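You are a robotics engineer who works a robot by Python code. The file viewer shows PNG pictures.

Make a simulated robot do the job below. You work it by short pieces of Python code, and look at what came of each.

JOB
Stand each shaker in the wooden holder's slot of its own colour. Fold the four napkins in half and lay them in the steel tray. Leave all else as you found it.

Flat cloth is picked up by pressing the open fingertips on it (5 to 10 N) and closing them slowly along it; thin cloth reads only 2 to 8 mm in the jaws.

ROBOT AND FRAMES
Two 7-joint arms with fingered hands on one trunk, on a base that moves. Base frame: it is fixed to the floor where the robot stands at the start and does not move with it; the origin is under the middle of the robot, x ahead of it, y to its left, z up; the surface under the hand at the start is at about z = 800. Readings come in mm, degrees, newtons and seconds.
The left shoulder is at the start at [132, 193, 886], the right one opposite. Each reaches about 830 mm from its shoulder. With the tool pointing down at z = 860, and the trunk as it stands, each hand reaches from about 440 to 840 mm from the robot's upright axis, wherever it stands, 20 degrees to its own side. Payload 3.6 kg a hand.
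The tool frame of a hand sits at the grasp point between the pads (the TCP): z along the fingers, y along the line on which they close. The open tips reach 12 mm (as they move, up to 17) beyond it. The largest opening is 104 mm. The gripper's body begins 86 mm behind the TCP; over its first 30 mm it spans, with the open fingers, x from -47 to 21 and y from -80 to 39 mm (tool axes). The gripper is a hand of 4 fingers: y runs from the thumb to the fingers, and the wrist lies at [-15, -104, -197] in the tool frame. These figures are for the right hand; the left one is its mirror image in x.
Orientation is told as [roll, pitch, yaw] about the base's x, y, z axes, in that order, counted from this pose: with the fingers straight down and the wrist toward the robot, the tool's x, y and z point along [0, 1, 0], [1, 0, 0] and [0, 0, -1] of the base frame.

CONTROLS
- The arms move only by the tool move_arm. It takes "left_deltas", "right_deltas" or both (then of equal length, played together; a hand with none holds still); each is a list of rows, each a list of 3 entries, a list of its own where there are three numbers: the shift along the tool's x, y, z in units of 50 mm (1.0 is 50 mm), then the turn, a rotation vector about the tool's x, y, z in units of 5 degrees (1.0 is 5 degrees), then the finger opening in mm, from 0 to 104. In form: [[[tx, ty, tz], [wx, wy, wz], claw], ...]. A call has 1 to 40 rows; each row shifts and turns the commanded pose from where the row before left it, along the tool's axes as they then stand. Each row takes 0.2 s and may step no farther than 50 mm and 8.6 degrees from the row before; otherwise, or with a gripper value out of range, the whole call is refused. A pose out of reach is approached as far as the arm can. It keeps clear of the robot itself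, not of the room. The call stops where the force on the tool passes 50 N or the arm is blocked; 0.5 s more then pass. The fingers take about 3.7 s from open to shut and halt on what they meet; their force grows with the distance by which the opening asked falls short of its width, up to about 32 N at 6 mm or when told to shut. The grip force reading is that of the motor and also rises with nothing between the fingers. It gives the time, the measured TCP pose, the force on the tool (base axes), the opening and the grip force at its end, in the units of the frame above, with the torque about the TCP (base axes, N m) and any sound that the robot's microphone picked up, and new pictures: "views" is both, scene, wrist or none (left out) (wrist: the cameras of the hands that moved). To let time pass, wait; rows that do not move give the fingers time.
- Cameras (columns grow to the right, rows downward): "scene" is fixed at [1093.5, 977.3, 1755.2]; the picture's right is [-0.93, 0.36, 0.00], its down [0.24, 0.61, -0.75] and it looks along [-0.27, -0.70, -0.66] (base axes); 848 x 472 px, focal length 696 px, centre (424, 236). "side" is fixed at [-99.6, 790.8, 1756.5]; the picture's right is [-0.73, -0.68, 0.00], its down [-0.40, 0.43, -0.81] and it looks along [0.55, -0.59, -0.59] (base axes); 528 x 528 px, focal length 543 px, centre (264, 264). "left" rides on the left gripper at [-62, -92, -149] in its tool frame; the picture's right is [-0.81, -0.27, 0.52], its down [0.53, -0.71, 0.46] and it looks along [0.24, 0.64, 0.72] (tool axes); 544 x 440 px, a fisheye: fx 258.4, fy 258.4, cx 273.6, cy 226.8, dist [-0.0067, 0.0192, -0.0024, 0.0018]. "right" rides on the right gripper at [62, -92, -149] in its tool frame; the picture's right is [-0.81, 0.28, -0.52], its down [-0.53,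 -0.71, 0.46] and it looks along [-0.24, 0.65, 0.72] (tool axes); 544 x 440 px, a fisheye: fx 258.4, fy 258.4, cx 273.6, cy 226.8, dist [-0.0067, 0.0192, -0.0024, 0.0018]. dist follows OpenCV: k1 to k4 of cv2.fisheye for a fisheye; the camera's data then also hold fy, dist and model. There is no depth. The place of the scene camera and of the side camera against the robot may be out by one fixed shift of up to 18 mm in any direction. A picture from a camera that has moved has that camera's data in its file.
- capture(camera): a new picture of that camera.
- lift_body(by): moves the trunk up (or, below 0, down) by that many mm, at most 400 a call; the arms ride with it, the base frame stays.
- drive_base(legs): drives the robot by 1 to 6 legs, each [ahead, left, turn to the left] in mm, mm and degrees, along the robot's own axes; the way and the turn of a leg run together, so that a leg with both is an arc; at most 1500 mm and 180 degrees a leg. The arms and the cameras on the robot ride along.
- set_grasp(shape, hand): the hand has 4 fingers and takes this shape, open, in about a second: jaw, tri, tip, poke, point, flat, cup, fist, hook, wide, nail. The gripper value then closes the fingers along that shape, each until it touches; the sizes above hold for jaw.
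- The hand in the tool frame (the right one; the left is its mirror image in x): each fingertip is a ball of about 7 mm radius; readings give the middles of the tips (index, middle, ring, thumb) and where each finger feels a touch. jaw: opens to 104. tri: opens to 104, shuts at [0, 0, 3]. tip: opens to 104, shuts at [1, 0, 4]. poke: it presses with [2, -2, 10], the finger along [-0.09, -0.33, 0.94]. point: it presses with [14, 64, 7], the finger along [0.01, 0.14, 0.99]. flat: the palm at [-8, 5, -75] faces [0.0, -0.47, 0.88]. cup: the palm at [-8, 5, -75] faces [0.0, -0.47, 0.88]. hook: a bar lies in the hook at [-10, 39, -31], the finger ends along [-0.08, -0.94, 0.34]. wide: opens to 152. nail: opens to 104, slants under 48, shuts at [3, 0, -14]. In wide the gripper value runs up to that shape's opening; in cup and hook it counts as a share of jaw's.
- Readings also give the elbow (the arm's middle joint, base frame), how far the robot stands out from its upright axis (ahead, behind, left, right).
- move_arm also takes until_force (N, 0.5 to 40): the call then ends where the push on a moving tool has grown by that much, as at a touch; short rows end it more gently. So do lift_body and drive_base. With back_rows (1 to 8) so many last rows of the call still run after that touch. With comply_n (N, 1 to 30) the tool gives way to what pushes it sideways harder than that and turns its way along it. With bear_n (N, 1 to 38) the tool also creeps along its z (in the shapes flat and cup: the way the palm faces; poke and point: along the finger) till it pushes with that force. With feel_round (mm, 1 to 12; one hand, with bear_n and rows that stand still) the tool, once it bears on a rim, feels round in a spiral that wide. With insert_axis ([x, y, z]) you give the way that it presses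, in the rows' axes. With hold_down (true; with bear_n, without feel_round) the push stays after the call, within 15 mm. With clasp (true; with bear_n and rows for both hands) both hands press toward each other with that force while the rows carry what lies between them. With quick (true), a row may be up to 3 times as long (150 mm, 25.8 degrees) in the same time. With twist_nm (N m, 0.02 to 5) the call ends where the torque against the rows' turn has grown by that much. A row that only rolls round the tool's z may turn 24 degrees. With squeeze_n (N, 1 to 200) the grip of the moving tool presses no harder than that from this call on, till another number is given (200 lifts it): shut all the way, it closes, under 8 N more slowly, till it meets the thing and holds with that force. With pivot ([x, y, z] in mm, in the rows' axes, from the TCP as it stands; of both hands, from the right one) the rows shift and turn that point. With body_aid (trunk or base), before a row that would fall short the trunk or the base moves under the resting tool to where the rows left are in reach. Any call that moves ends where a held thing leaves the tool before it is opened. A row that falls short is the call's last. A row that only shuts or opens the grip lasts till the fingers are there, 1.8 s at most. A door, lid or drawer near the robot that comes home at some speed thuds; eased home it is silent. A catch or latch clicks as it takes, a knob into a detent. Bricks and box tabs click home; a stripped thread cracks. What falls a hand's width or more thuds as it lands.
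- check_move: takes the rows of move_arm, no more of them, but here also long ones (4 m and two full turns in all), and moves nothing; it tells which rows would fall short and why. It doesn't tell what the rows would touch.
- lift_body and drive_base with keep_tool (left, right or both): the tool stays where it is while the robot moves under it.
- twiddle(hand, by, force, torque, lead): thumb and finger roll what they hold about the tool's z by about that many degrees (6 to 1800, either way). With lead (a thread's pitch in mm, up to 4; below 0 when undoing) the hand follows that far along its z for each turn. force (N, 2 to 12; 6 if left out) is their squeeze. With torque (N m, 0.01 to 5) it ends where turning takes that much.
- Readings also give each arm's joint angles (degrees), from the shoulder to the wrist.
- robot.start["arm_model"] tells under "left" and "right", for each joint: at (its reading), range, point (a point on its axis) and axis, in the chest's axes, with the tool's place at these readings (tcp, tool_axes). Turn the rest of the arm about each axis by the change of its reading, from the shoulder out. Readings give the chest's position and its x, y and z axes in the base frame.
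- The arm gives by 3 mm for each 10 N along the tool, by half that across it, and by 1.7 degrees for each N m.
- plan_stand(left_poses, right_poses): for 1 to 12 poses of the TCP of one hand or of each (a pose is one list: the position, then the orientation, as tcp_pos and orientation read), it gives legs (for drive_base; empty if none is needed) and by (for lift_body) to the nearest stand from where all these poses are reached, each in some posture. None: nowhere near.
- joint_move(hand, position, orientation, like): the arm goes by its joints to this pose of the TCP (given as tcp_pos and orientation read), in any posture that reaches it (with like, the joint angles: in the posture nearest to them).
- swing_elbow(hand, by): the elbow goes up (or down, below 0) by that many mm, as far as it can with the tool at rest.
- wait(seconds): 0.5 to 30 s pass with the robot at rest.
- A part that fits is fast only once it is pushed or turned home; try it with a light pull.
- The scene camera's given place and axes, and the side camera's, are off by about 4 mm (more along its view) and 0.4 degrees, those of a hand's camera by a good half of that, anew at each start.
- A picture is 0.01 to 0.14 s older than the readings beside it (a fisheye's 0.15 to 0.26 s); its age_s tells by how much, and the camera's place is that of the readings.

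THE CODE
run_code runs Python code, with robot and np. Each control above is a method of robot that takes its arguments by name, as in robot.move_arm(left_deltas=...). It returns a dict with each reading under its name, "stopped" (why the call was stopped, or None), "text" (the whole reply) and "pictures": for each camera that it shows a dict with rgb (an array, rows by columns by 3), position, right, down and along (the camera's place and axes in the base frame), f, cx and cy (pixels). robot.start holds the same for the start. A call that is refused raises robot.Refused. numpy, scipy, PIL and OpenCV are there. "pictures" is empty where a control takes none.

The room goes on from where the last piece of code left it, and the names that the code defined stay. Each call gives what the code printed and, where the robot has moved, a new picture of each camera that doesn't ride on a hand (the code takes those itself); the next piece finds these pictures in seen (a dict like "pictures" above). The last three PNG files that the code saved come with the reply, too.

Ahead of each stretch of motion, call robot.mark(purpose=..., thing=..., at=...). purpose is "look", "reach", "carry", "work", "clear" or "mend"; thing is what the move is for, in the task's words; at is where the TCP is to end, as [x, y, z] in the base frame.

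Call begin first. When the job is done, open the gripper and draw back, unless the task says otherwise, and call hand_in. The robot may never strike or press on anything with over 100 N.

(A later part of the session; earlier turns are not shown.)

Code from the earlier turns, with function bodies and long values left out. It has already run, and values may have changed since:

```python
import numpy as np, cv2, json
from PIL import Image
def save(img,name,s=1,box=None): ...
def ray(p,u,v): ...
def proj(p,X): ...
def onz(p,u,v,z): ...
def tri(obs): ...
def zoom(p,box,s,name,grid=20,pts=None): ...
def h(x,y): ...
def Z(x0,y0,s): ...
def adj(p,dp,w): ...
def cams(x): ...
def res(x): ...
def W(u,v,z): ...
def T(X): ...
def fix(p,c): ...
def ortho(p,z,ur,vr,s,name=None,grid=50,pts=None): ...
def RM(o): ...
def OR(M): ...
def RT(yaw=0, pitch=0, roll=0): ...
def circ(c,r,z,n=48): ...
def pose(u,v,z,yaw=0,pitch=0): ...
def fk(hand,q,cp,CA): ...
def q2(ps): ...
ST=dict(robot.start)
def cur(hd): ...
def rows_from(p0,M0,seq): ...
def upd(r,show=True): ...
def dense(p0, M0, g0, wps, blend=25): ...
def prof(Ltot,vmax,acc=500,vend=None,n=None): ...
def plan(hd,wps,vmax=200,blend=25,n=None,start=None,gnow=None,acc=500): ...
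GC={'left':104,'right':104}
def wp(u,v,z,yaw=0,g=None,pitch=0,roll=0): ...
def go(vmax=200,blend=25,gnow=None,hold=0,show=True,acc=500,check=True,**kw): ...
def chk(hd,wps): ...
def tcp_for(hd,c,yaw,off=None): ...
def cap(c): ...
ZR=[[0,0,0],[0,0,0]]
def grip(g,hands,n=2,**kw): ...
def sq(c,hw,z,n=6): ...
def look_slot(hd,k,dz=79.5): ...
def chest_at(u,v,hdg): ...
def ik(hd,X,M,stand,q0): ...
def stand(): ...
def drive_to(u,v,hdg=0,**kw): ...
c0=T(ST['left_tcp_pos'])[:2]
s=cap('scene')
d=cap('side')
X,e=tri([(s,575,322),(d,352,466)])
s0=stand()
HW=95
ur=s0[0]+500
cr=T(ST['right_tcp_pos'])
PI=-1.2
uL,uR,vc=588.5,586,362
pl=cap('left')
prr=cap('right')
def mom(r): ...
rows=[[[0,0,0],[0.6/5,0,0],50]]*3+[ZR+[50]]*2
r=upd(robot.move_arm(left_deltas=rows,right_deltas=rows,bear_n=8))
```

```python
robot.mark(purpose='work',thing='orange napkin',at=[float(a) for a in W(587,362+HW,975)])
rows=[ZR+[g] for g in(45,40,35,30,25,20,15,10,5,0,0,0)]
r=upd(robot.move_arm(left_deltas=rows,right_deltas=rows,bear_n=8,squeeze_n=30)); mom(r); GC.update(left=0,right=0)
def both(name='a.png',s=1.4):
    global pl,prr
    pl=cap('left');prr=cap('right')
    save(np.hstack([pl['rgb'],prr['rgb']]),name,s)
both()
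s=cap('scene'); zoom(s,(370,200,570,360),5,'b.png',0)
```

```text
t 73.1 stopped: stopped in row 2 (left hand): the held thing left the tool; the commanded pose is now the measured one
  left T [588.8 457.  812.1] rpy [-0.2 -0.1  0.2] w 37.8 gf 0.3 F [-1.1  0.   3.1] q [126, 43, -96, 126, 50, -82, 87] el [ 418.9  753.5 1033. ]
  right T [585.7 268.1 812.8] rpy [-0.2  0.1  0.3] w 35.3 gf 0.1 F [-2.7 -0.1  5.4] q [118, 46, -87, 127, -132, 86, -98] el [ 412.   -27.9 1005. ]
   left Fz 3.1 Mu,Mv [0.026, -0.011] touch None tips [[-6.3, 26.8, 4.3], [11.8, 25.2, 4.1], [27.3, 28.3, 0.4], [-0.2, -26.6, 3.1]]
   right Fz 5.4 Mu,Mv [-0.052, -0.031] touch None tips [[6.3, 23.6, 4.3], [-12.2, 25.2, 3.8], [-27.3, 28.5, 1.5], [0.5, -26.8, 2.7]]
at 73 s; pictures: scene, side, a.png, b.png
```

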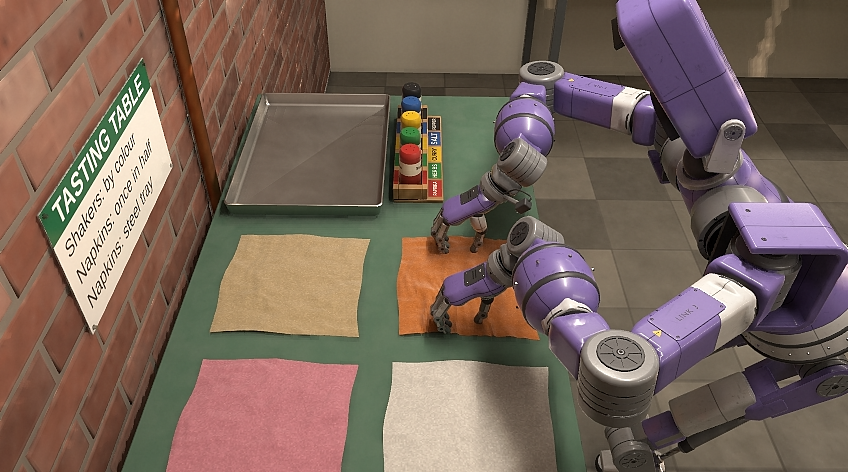

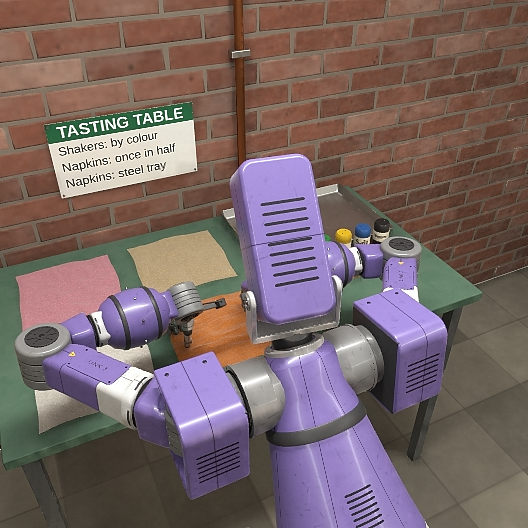

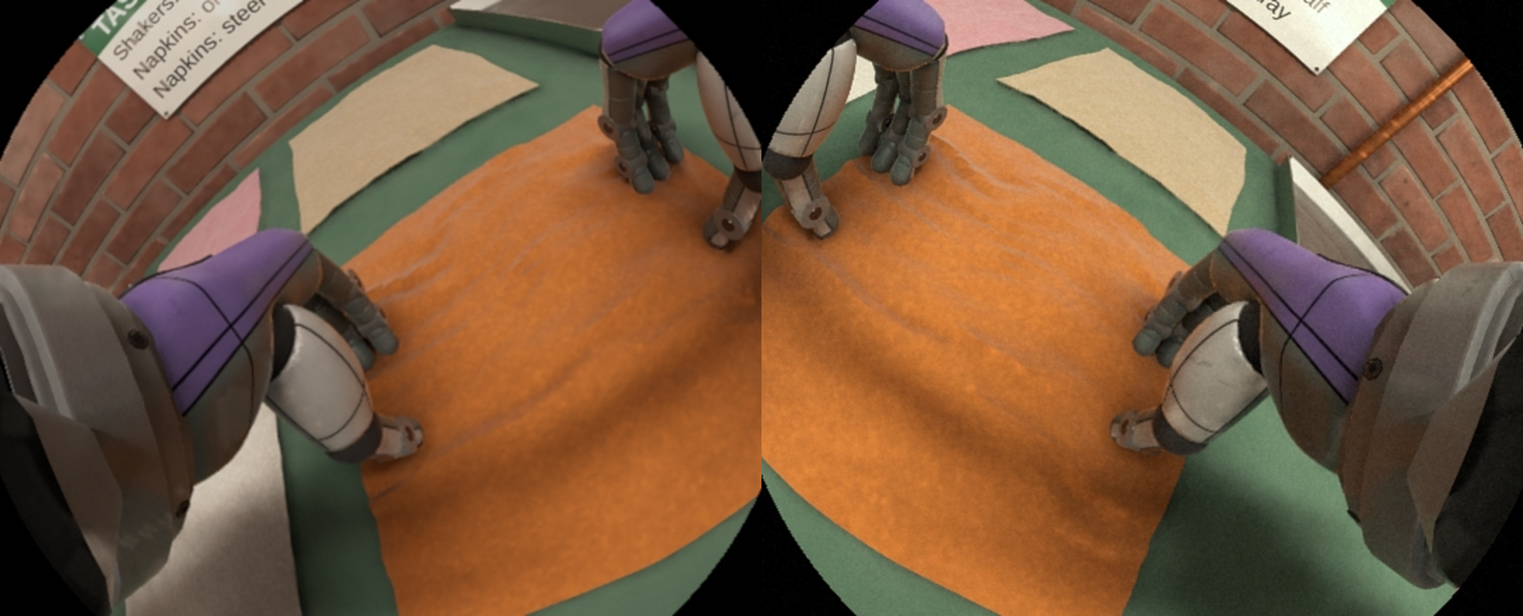

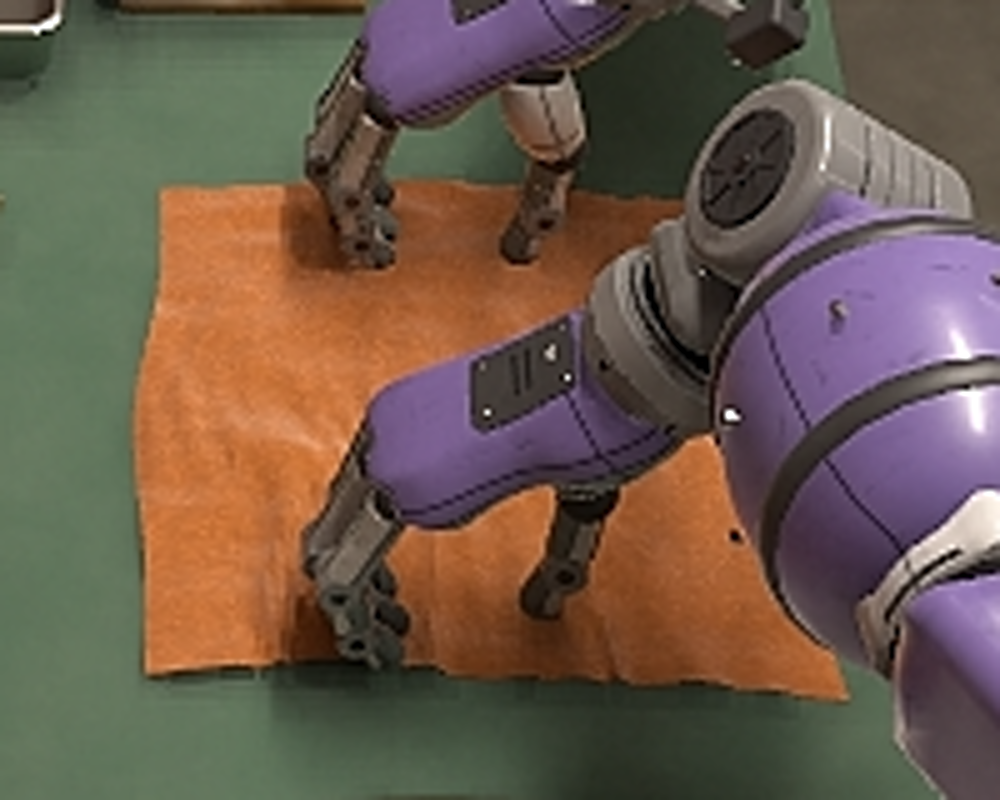

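```python
rows=[ZR+[g] for g in(31,26,21,16,10,5,0,0,0)]
r=upd(robot.move_arm(left_deltas=rows,right_deltas=rows,bear_n=8,squeeze_n=30)); mom(r)
both()
s=cap('scene'); zoom(s,(370,200,570,360),5,'b.png',0)
```

```text
t 75.0 stopped: stopped in row 2 (left hand): the held thing left the tool; the commanded pose is now the measured one
  left T [588.6 456.4 811.9] rpy [-0.3 -0.2  0.2] w 21.5 gf 0.0 F [-3.5  0.7  6.9] q [126, 43, -96, 126, 49, -82, 87] el [ 419.2  752.5 1033. ]
  right T [584.6 268.7 812.7] rpy [-0.2  0.1  0.3] w 25.5 gf 0.1 F [-3.3 -0.3  6.1] q [118, 46, -87, 127, -132, 86, -98] el [ 412.5  -26.6 1005. ]
   left Fz 6.9 Mu,Mv [-0.009, -0.004] touch None tips [[-6.1, 16.7, 3.9], [10.6, 18.5, 2.3], [27.9, 20.3, -0.1], [0.4, -17.8, 1.7]]
   right Fz 6.1 Mu,Mv [-0.056, -0.022] touch None tips [[5.9, 18.4, 4.0], [-11.5, 19.8, 3.7], [-28.2, 20.8, 0.7], [0.5, -21.2, 2.1]]
at 75 s; pictures: scene, side, a.png, b.png
```

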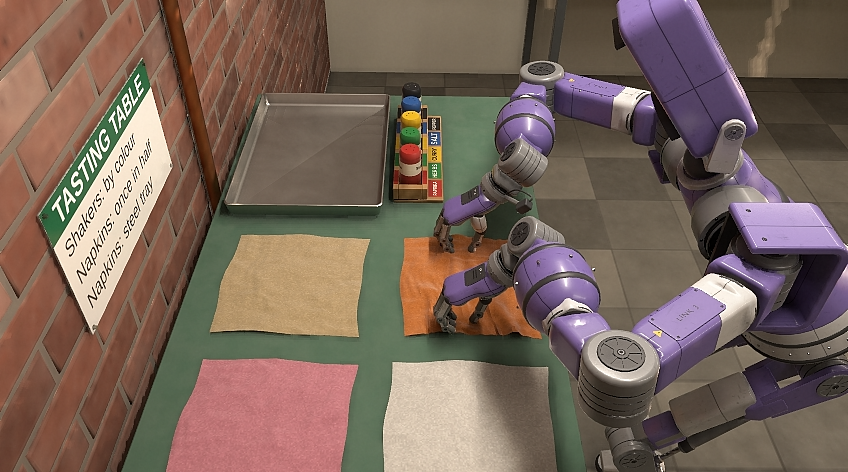

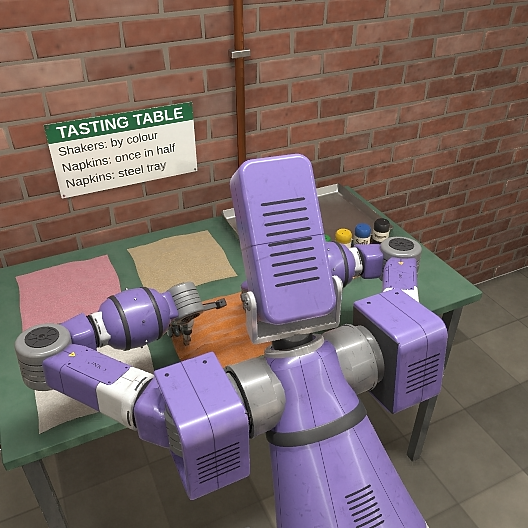

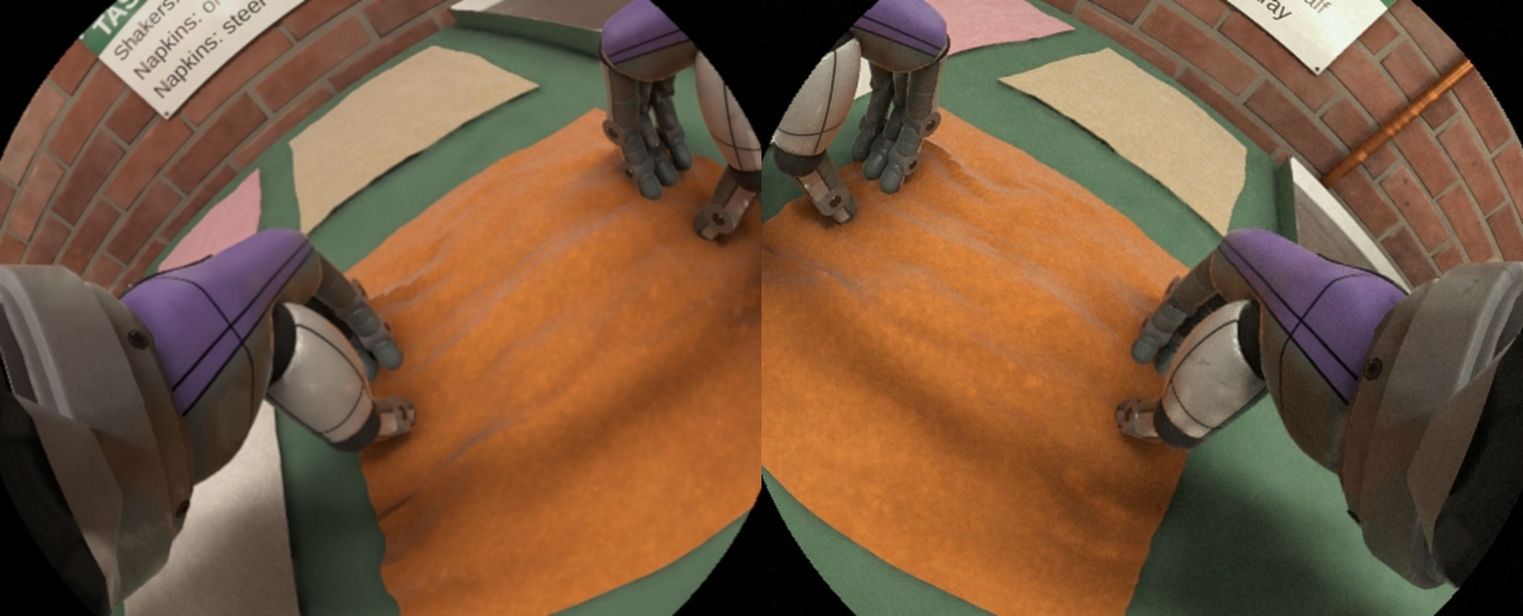

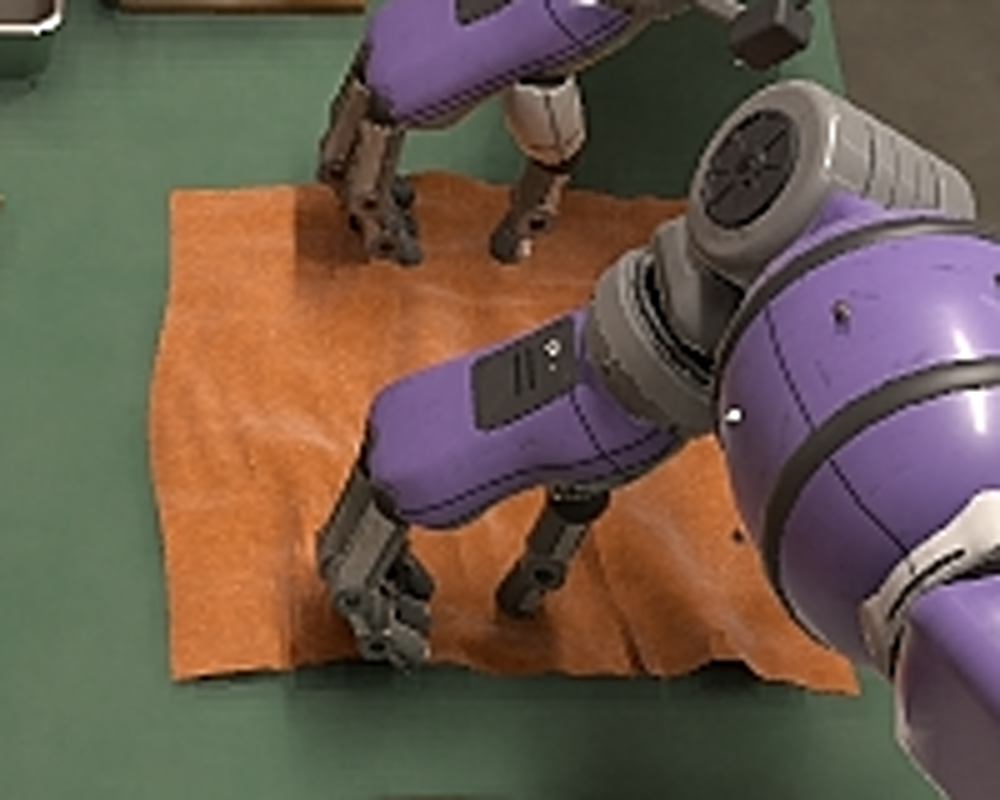

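```python
rows=[ZR+[0]]*5
r=upd(robot.move_arm(left_deltas=rows,right_deltas=rows,bear_n=8,squeeze_n=30)); mom(r)
both()
s=cap('scene'); zoom(s,(370,200,570,360),5,'b.png',0)
```

```text
t 78.8 stopped: None
  left T [589.1 455.4 811.4] rpy [-0.4 -0.1  0.1] w 0.0 gf 30.0 F [-2.4 -2.1  8.6] q [126, 43, -95, 126, 49, -82, 87] el [ 419.2  752.5 1032. ]
  right T [586.9 269.1 811.5] rpy [-0.2 -0.1  0.3] w 0.0 gf 30.2 F [1.2 2.3 5.7] q [118, 46, -87, 127, -133, 86, -98] el [ 412.5  -26.6 1004. ]
   left Fz 8.6 Mu,Mv [0.001, 0.054] touch None tips [[-7.7, 0.8, 3.3], [12.9, -0.8, 3.0], [27.3, -0.2, 0.3], [1.9, 0.6, 3.3]]
   right Fz 5.7 Mu,Mv [-0.063, -0.003] touch None tips [[5.8, -0.2, 2.8], [-12.9, 1.7, 2.5], [-28.8, 0.1, -0.1], [-3.4, 3.7, 0.3]]
at 81 s; pictures: scene, side, a.png, b.png
```

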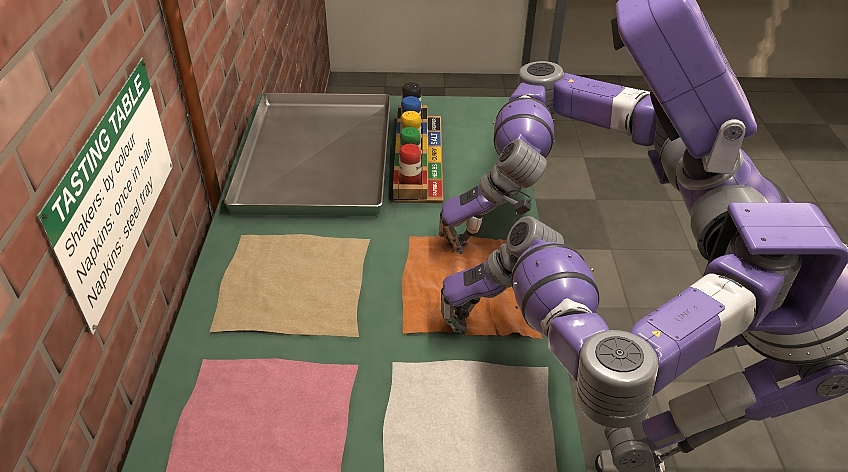

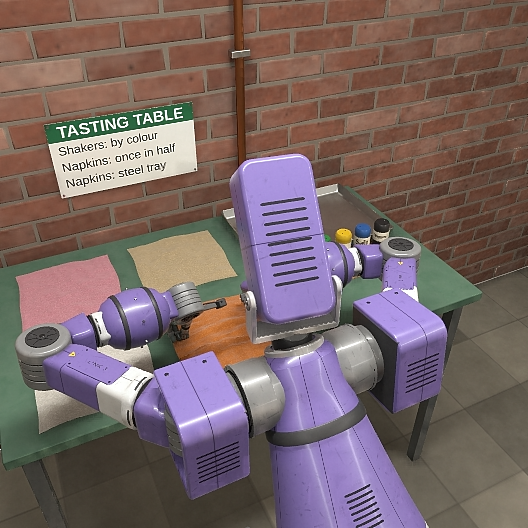

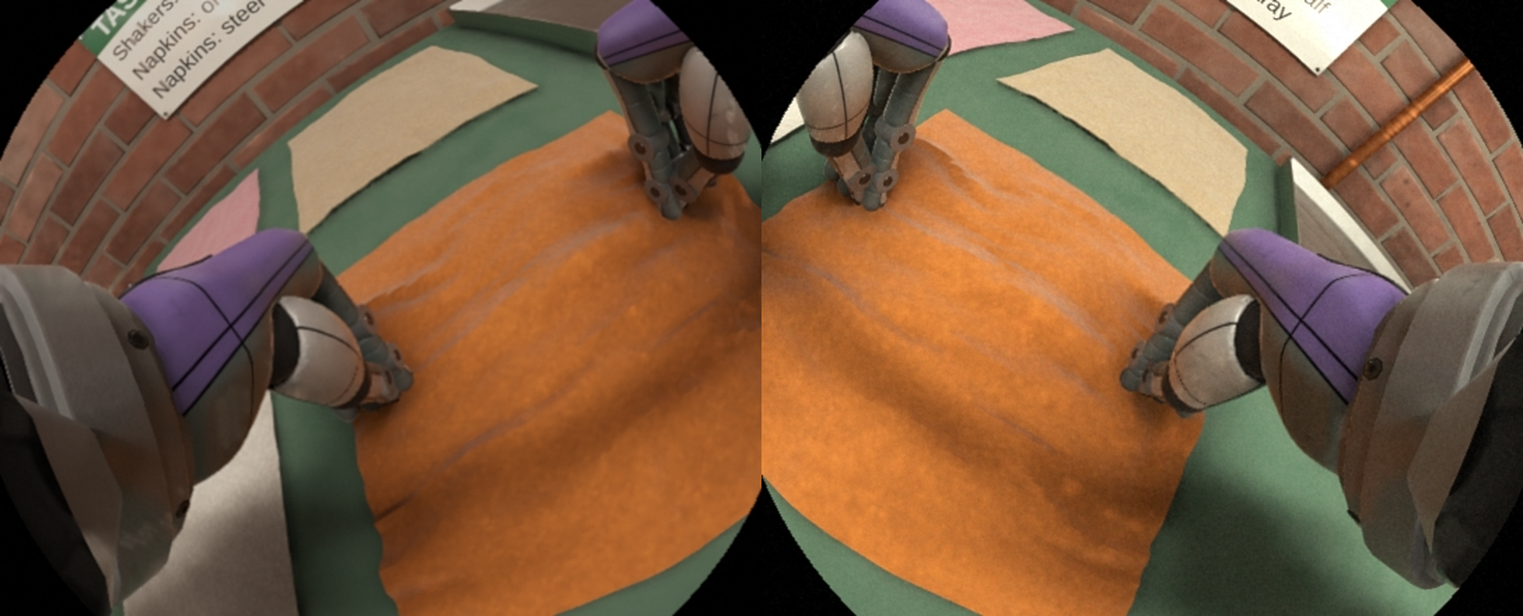

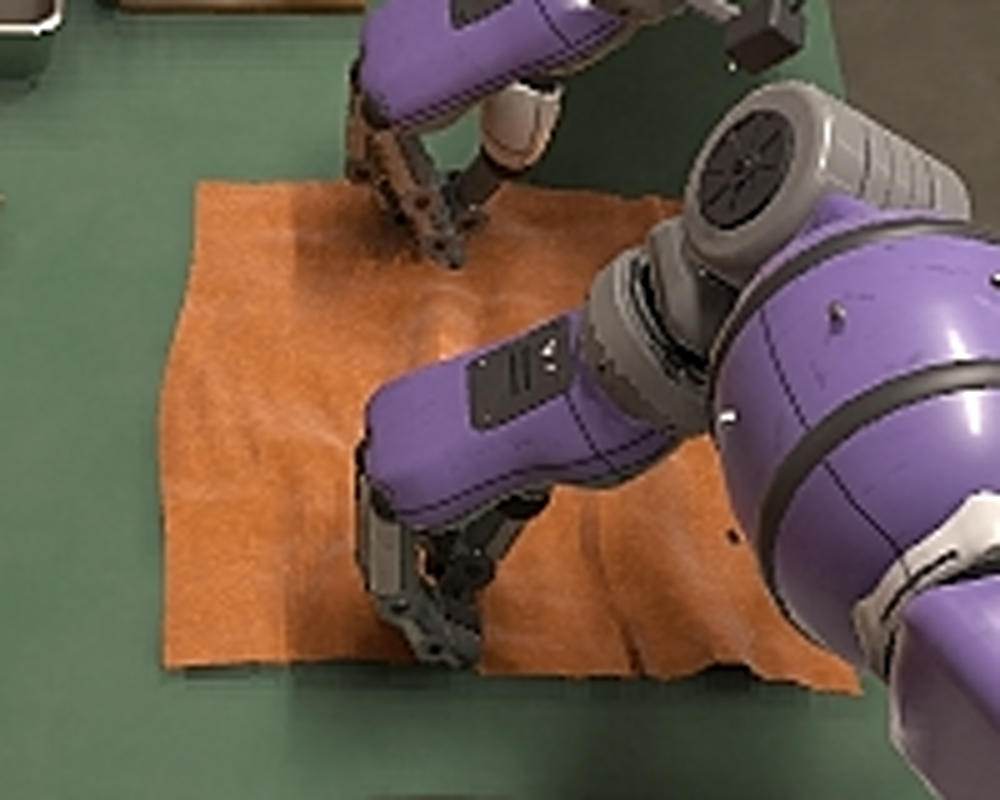

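```python
cl=T(ST['left_tcp_pos']);cr=T(ST['right_tcp_pos'])
r=go(left=[wp(cl[0],cl[1],850,0,0)],right=[wp(cr[0],cr[1],850,0,0)],vmax=60); mom(r)
both()
s=cap('scene'); zoom(s,(370,200,570,360),5,'b.png',0)
```

```text
t 84.7 stopped: None
  left T [590.  456.3 846.3] rpy [0.3 0.  0.3] w 0.0 gf 2.8 F [0.3 0.1 0. ] q [129, 43, -92, 126, 55, -85, 85] el [ 419.6  751.6 1049. ]
  right T [586.4 268.  847.4] rpy [-0.2  0.2  0.2] w 0.0 gf 3.0 F [-0.1 -0.1  0.2] q [122, 46, -83, 128, -127, 89, -100] el [ 413.8  -27.2 1022. ]
   left Fz 0.0 Mu,Mv [-0.02, 0.024] touch None tips [[-8.0, 5.3, 5.6], [11.3, 1.3, 3.0], [26.8, 2.4, 0.6], [0.8, -1.9, 1.7]]
   right Fz 0.2 Mu,Mv [0.022, -0.002] touch None tips [[8.3, 2.7, 4.1], [-11.3, 3.4, 3.0], [-27.6, 3.3, 0.6], [-2.2, 0.0, 1.2]]
at 85 s; pictures: scene, side, a.png, b.png
```

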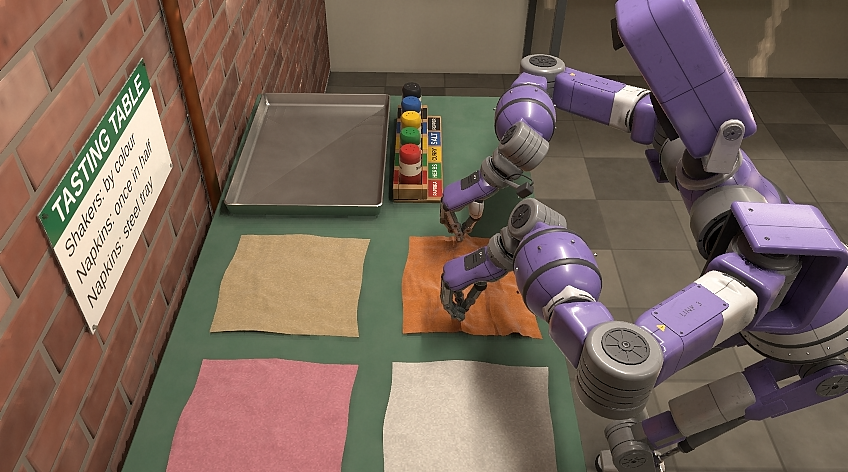

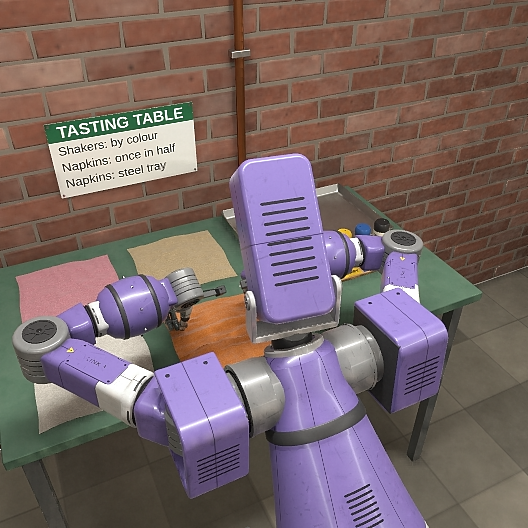

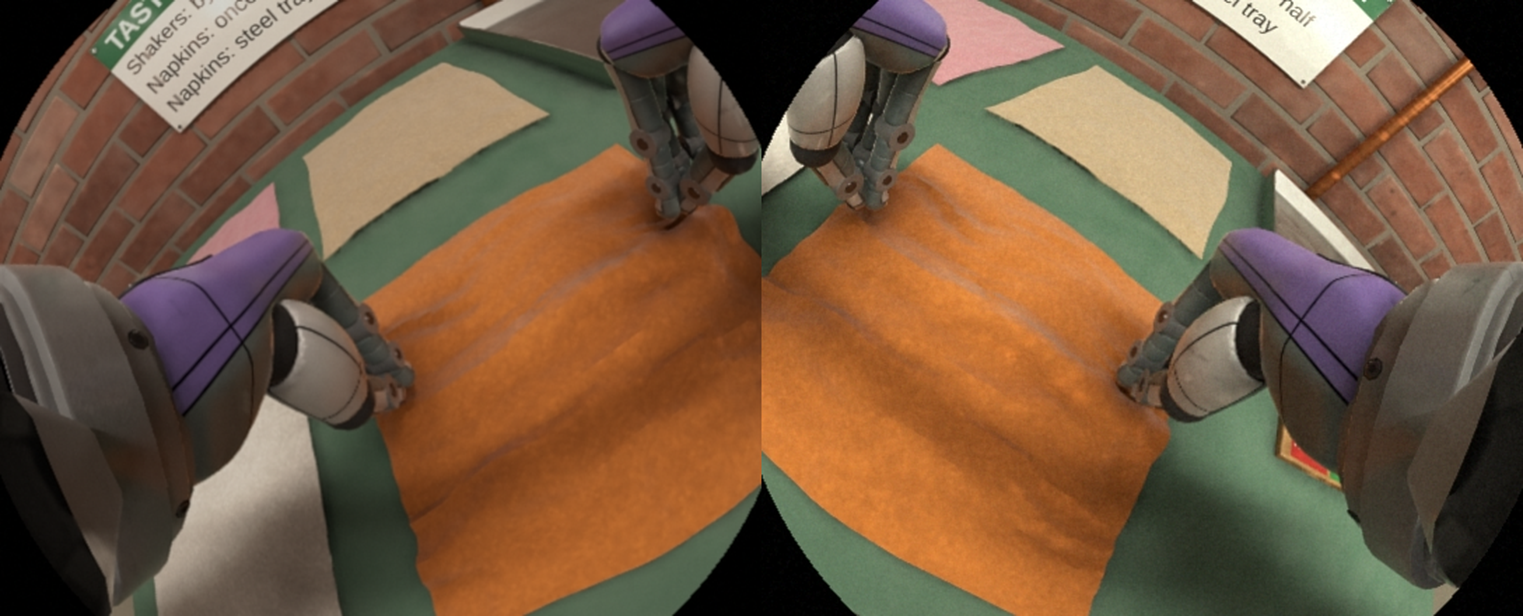

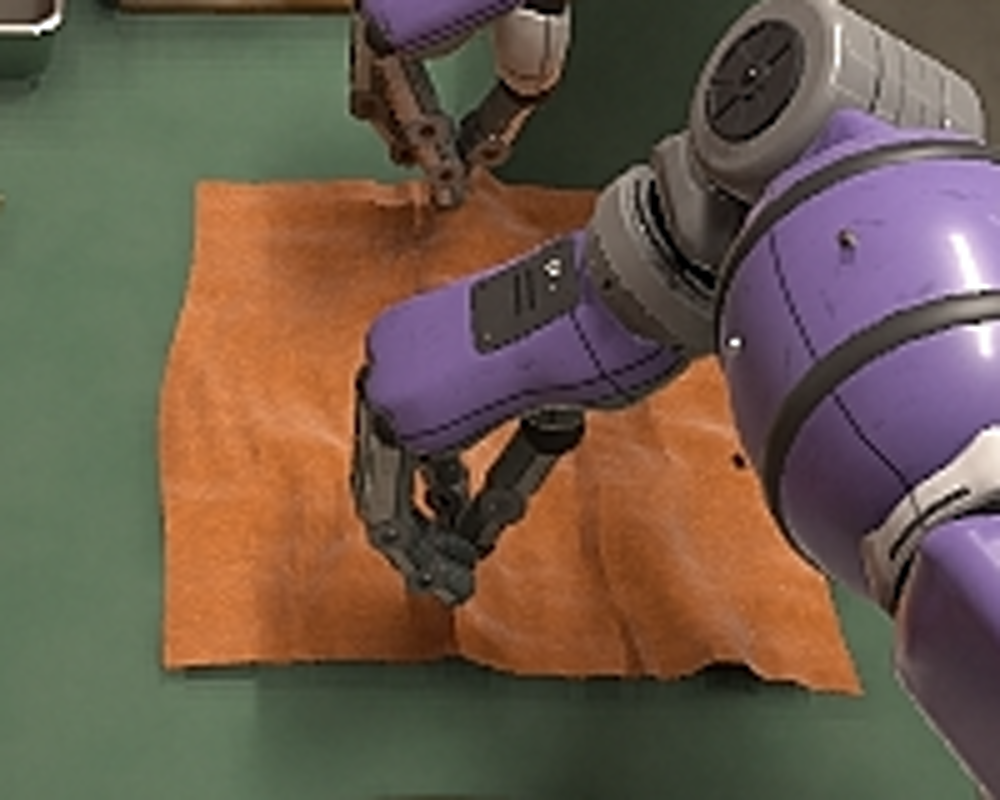

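```python
zoom(pl,(400,70,544,230),6,'a.png',0)
zoom(prr,(0,70,144,230),6,'b.png',0)
d=cap('side'); zoom(d,(140,270,260,390),8,'c.png',0)
```

```text
at 85 s; pictures: a.png, b.png, c.png
```

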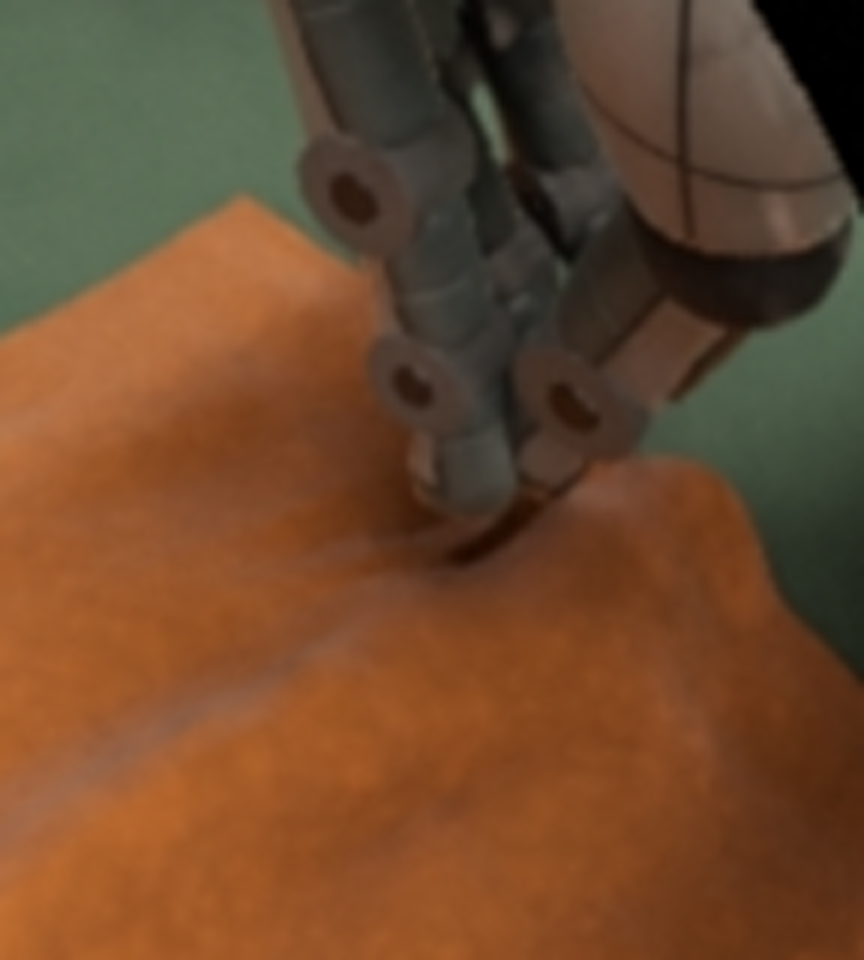

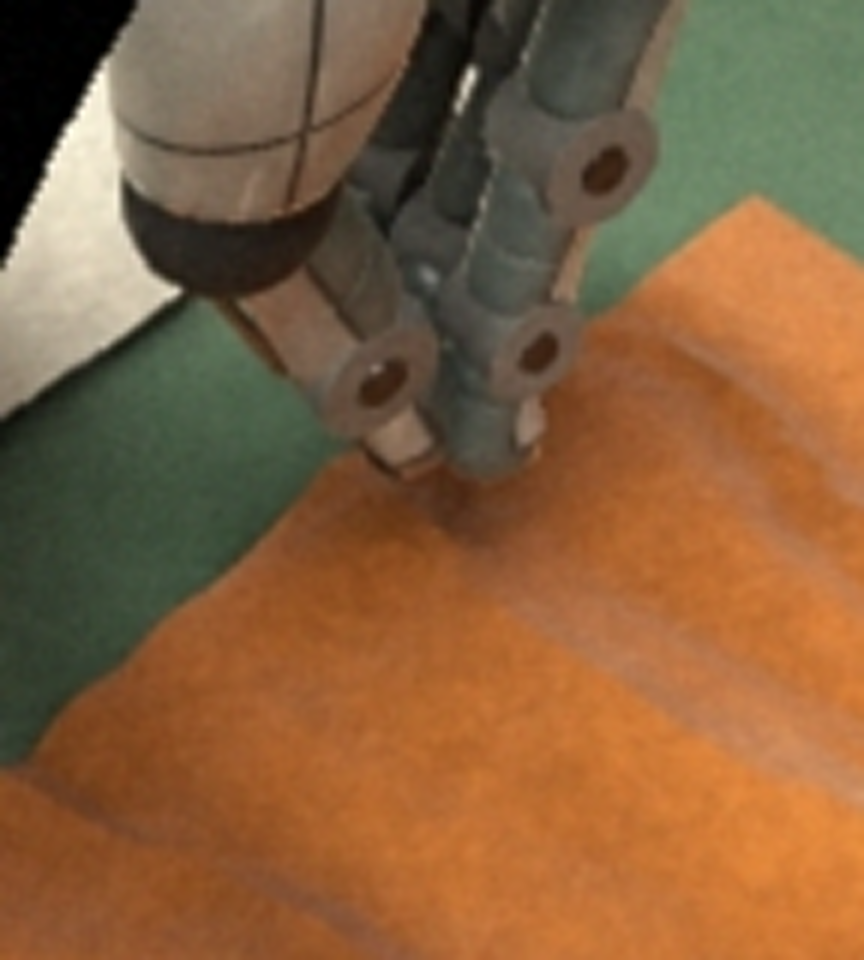

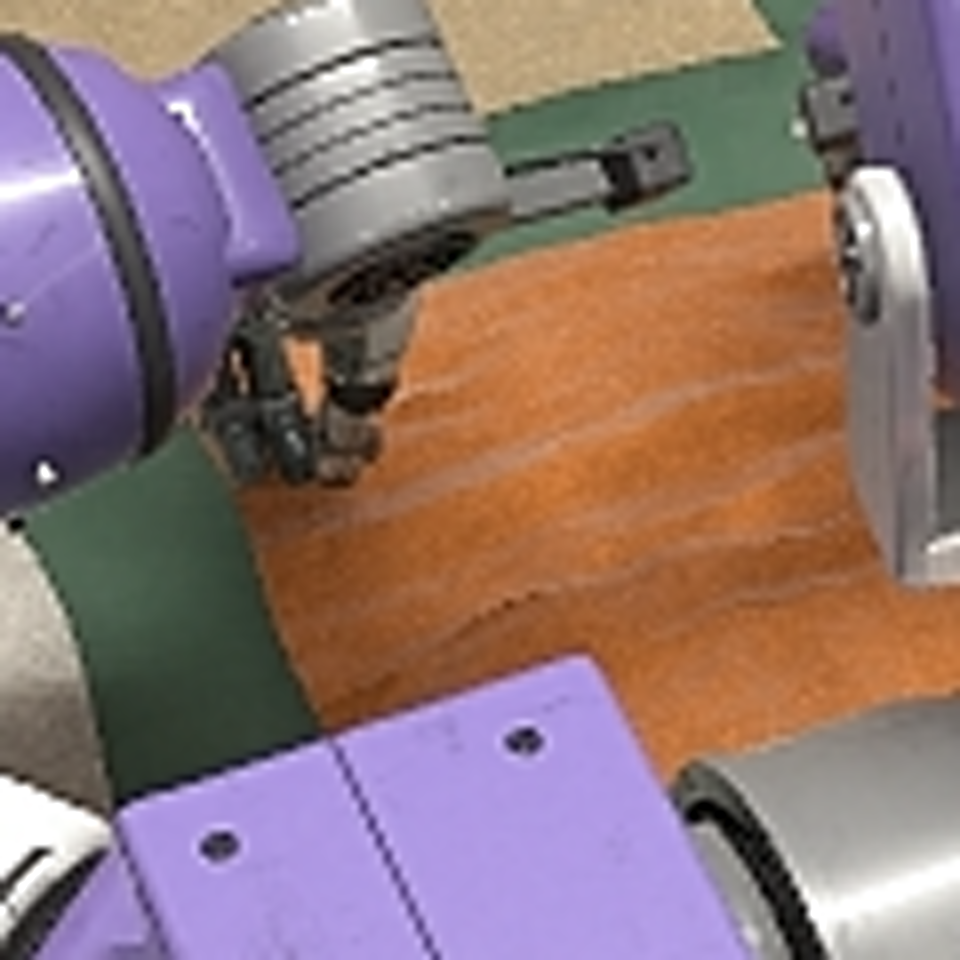

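```python
s=cap('scene')
a=ortho(s,800,(420,760),(190,540),2.2); b=ortho(pl,800,(420,760),(190,540),2.2); c=ortho(prr,800,(420,760),(190,540),2.2)
Image.fromarray(a).save('a.png'); Image.fromarray(np.hstack([b,c])).save('b.png')
```

```text
at 85 s; pictures: a.png, b.png
```

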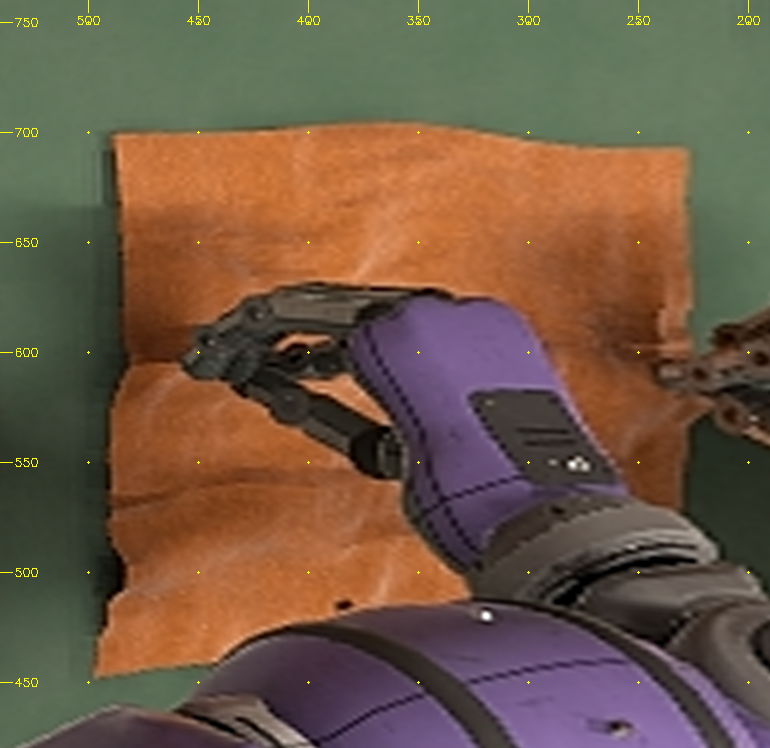

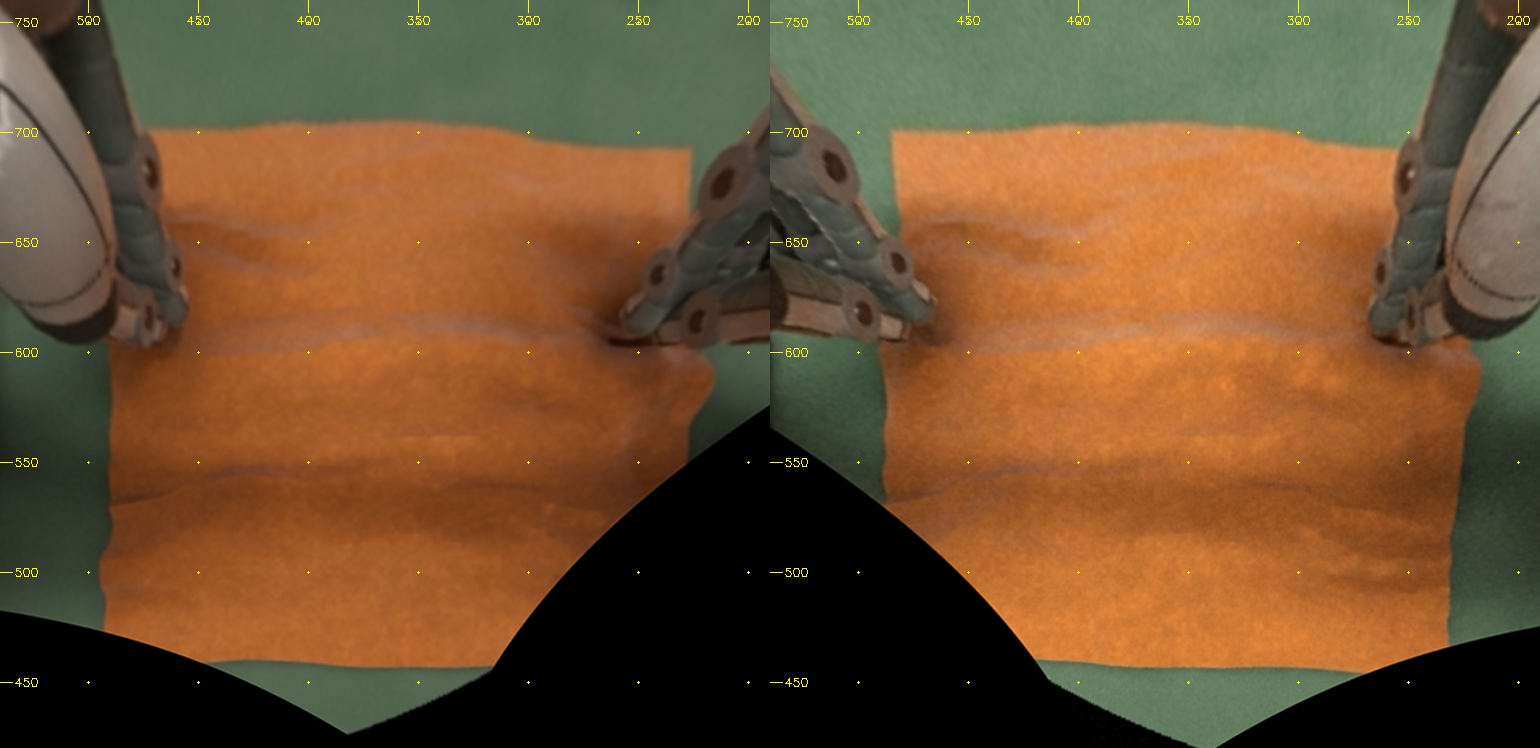

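```python
uL,uR,vc=575,570,359.5
robot.mark(purpose='mend',thing='orange napkin',at=[float(a) for a in W(uL,vc+HW,812)])
PI=-0.3
r=go(left=[wp(uL,vc+HW,832,0,102,PI),wp(uL,vc+HW,818,0,102,PI)],right=[wp(uR,vc-HW,832,0,102,PI),wp(uR,vc-HW,818,0,102,PI)],vmax=10,gnow=102,blend=8); mom(r)
r=upd(robot.move_arm(left_deltas=[ZR+[102]]*6,right_deltas=[ZR+[102]]*6,bear_n=9)); mom(r)
both()
```

```text
t 89.2 stopped: None
  left T [575.6 455.1 818.4] rpy [-0.2 -0.1 -0.3] w 99.8 gf 0.0 F [ 0.3 -0.2  0.2] q [126, 44, -95, 129, 50, -84, 88] el [ 417.2  755.  1036. ]
  right T [570.5 265.  818. ] rpy [ 0.1 -0.3 -0.1] w 97.3 gf 0.0 F [-0.2  0.2  0.1] q [118, 47, -86, 131, -132, 88, -96] el [ 406.5  -33.2 1006. ]
   left Fz 0.2 Mu,Mv [0.036, 0.046] touch None tips [[-6.2, 57.0, 2.4], [11.1, 58.1, 4.4], [27.6, 58.9, -0.2], [0.9, -59.5, 1.5]]
   right Fz 0.1 Mu,Mv [-0.034, -0.024] touch None tips [[5.6, 57.0, 2.7], [-11.0, 57.9, 3.7], [-27.9, 57.5, -0.1], [0.2, -59.6, 2.0]]
t 90.5 stopped: None
  left T [576.  454.7 810.8] rpy [-0.2 -0.9 -0.2] w 99.4 gf 0.1 F [-1.1  0.9 10.3] q [125, 44, -96, 129, 48, -84, 89] el [ 418.5  754.4 1030. ]
  right T [571.1 265.4 811.4] rpy [ 0.1 -1.  -0.2] w 96.5 gf 0.0 F [-0.7 -0.2  8.3] q [117, 47, -86, 131, -134, 88, -96] el [ 406.5  -33.2 1001. ]
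   left Fz 10.3 Mu,Mv [0.099, -0.283] touch None tips [[-6.2, 57.0, 2.4], [11.1, 58.1, 4.4], [27.6, 58.9, -0.2], [0.9, -59.5, 1.5]]
   right Fz 8.3 Mu,Mv [-0.089, -0.131] touch None tips [[5.6, 57.0, 2.7], [-11.0, 57.9, 3.7], [-27.9, 57.5, -0.1], [0.2, -59.6, 2.0]]
at 91 s; pictures: scene, side, a.png
```

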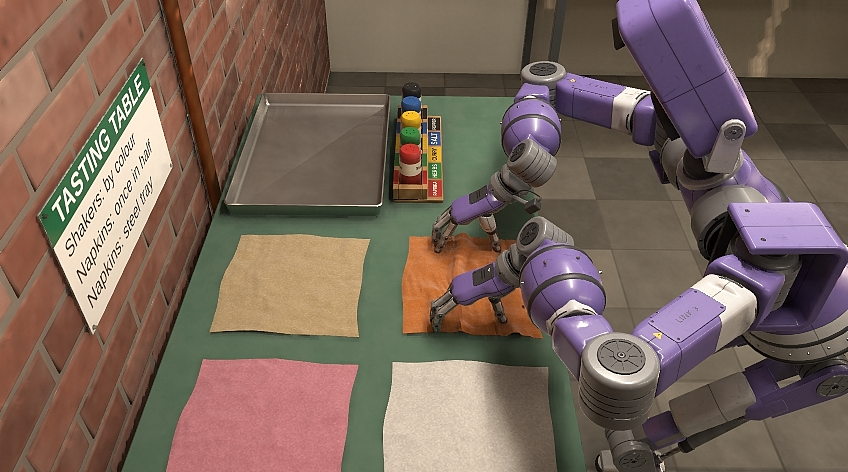

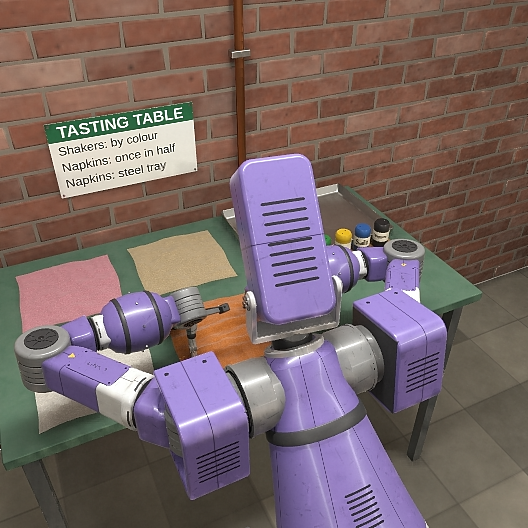

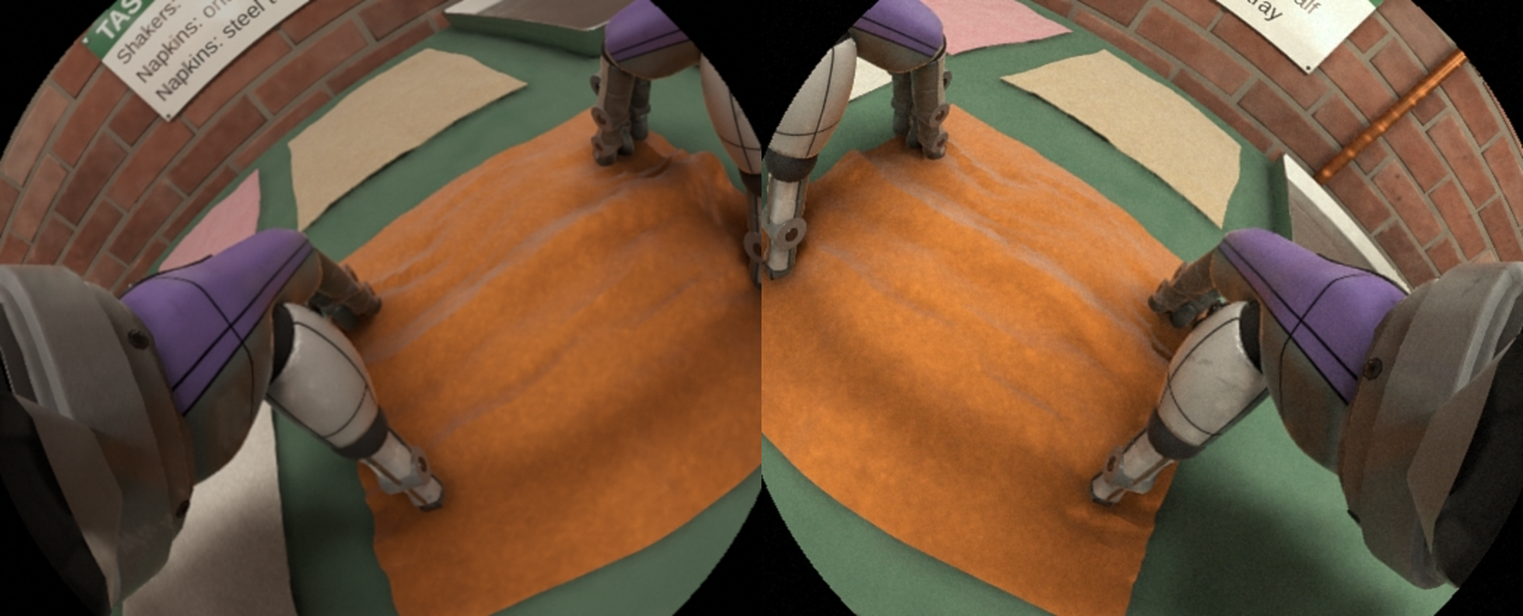

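```python
rl=[[[0,0,0],[-0.3/5,0,0],52],ZR+[52]]; rr=[[[0,0,0],[-0.1/5,0,0],52],ZR+[52]]
r=upd(robot.move_arm(left_deltas=rl,right_deltas=rr,bear_n=9)); mom(r); GC.update(left=52,right=52)
both()
def tops(ur,vr,name='b.png',sc=1.6,z=800):
    global s
    s=cap('scene')
    Image.fromarray(np.hstack([ortho(q,z,ur,vr,sc) for q in(s,pl,prr)])).save(name)
tops((420,760),(200,520))
zoom(s,(370,200,570,360),5,'c.png',0)
```

```text
t 91.4 stopped: None
  left T [575.3 454.3 811.4] rpy [-0.3 -0.8 -0.1] w 75.6 gf 15.5 F [-2.  -0.4  9.9] q [125, 44, -95, 129, 48, -84, 89] el [ 418.5  754.4 1030. ]
  right T [569.9 265.8 812.3] rpy [ 0.2 -0.6  0. ] w 75.8 gf 29.9 F [-3.5  0.1 13.4] q [117, 47, -86, 131, -134, 88, -96] el [ 406.5  -33.2 1002. ]
   left Fz 9.9 Mu,Mv [0.084, -0.161] touch None tips [[-6.1, 36.5, 4.2], [10.3, 52.4, 3.3], [27.8, 34.9, 0.0], [0.2, -48.2, 3.3]]
   right Fz 13.4 Mu,Mv [-0.012, 0.307] touch None tips [[6.1, 37.9, 4.1], [-10.0, 49.5, 4.3], [-27.9, 40.1, 0.2], [-0.2, -44.6, 2.8]]
at 93 s; pictures: scene, side, a.png, b.png, c.png
```

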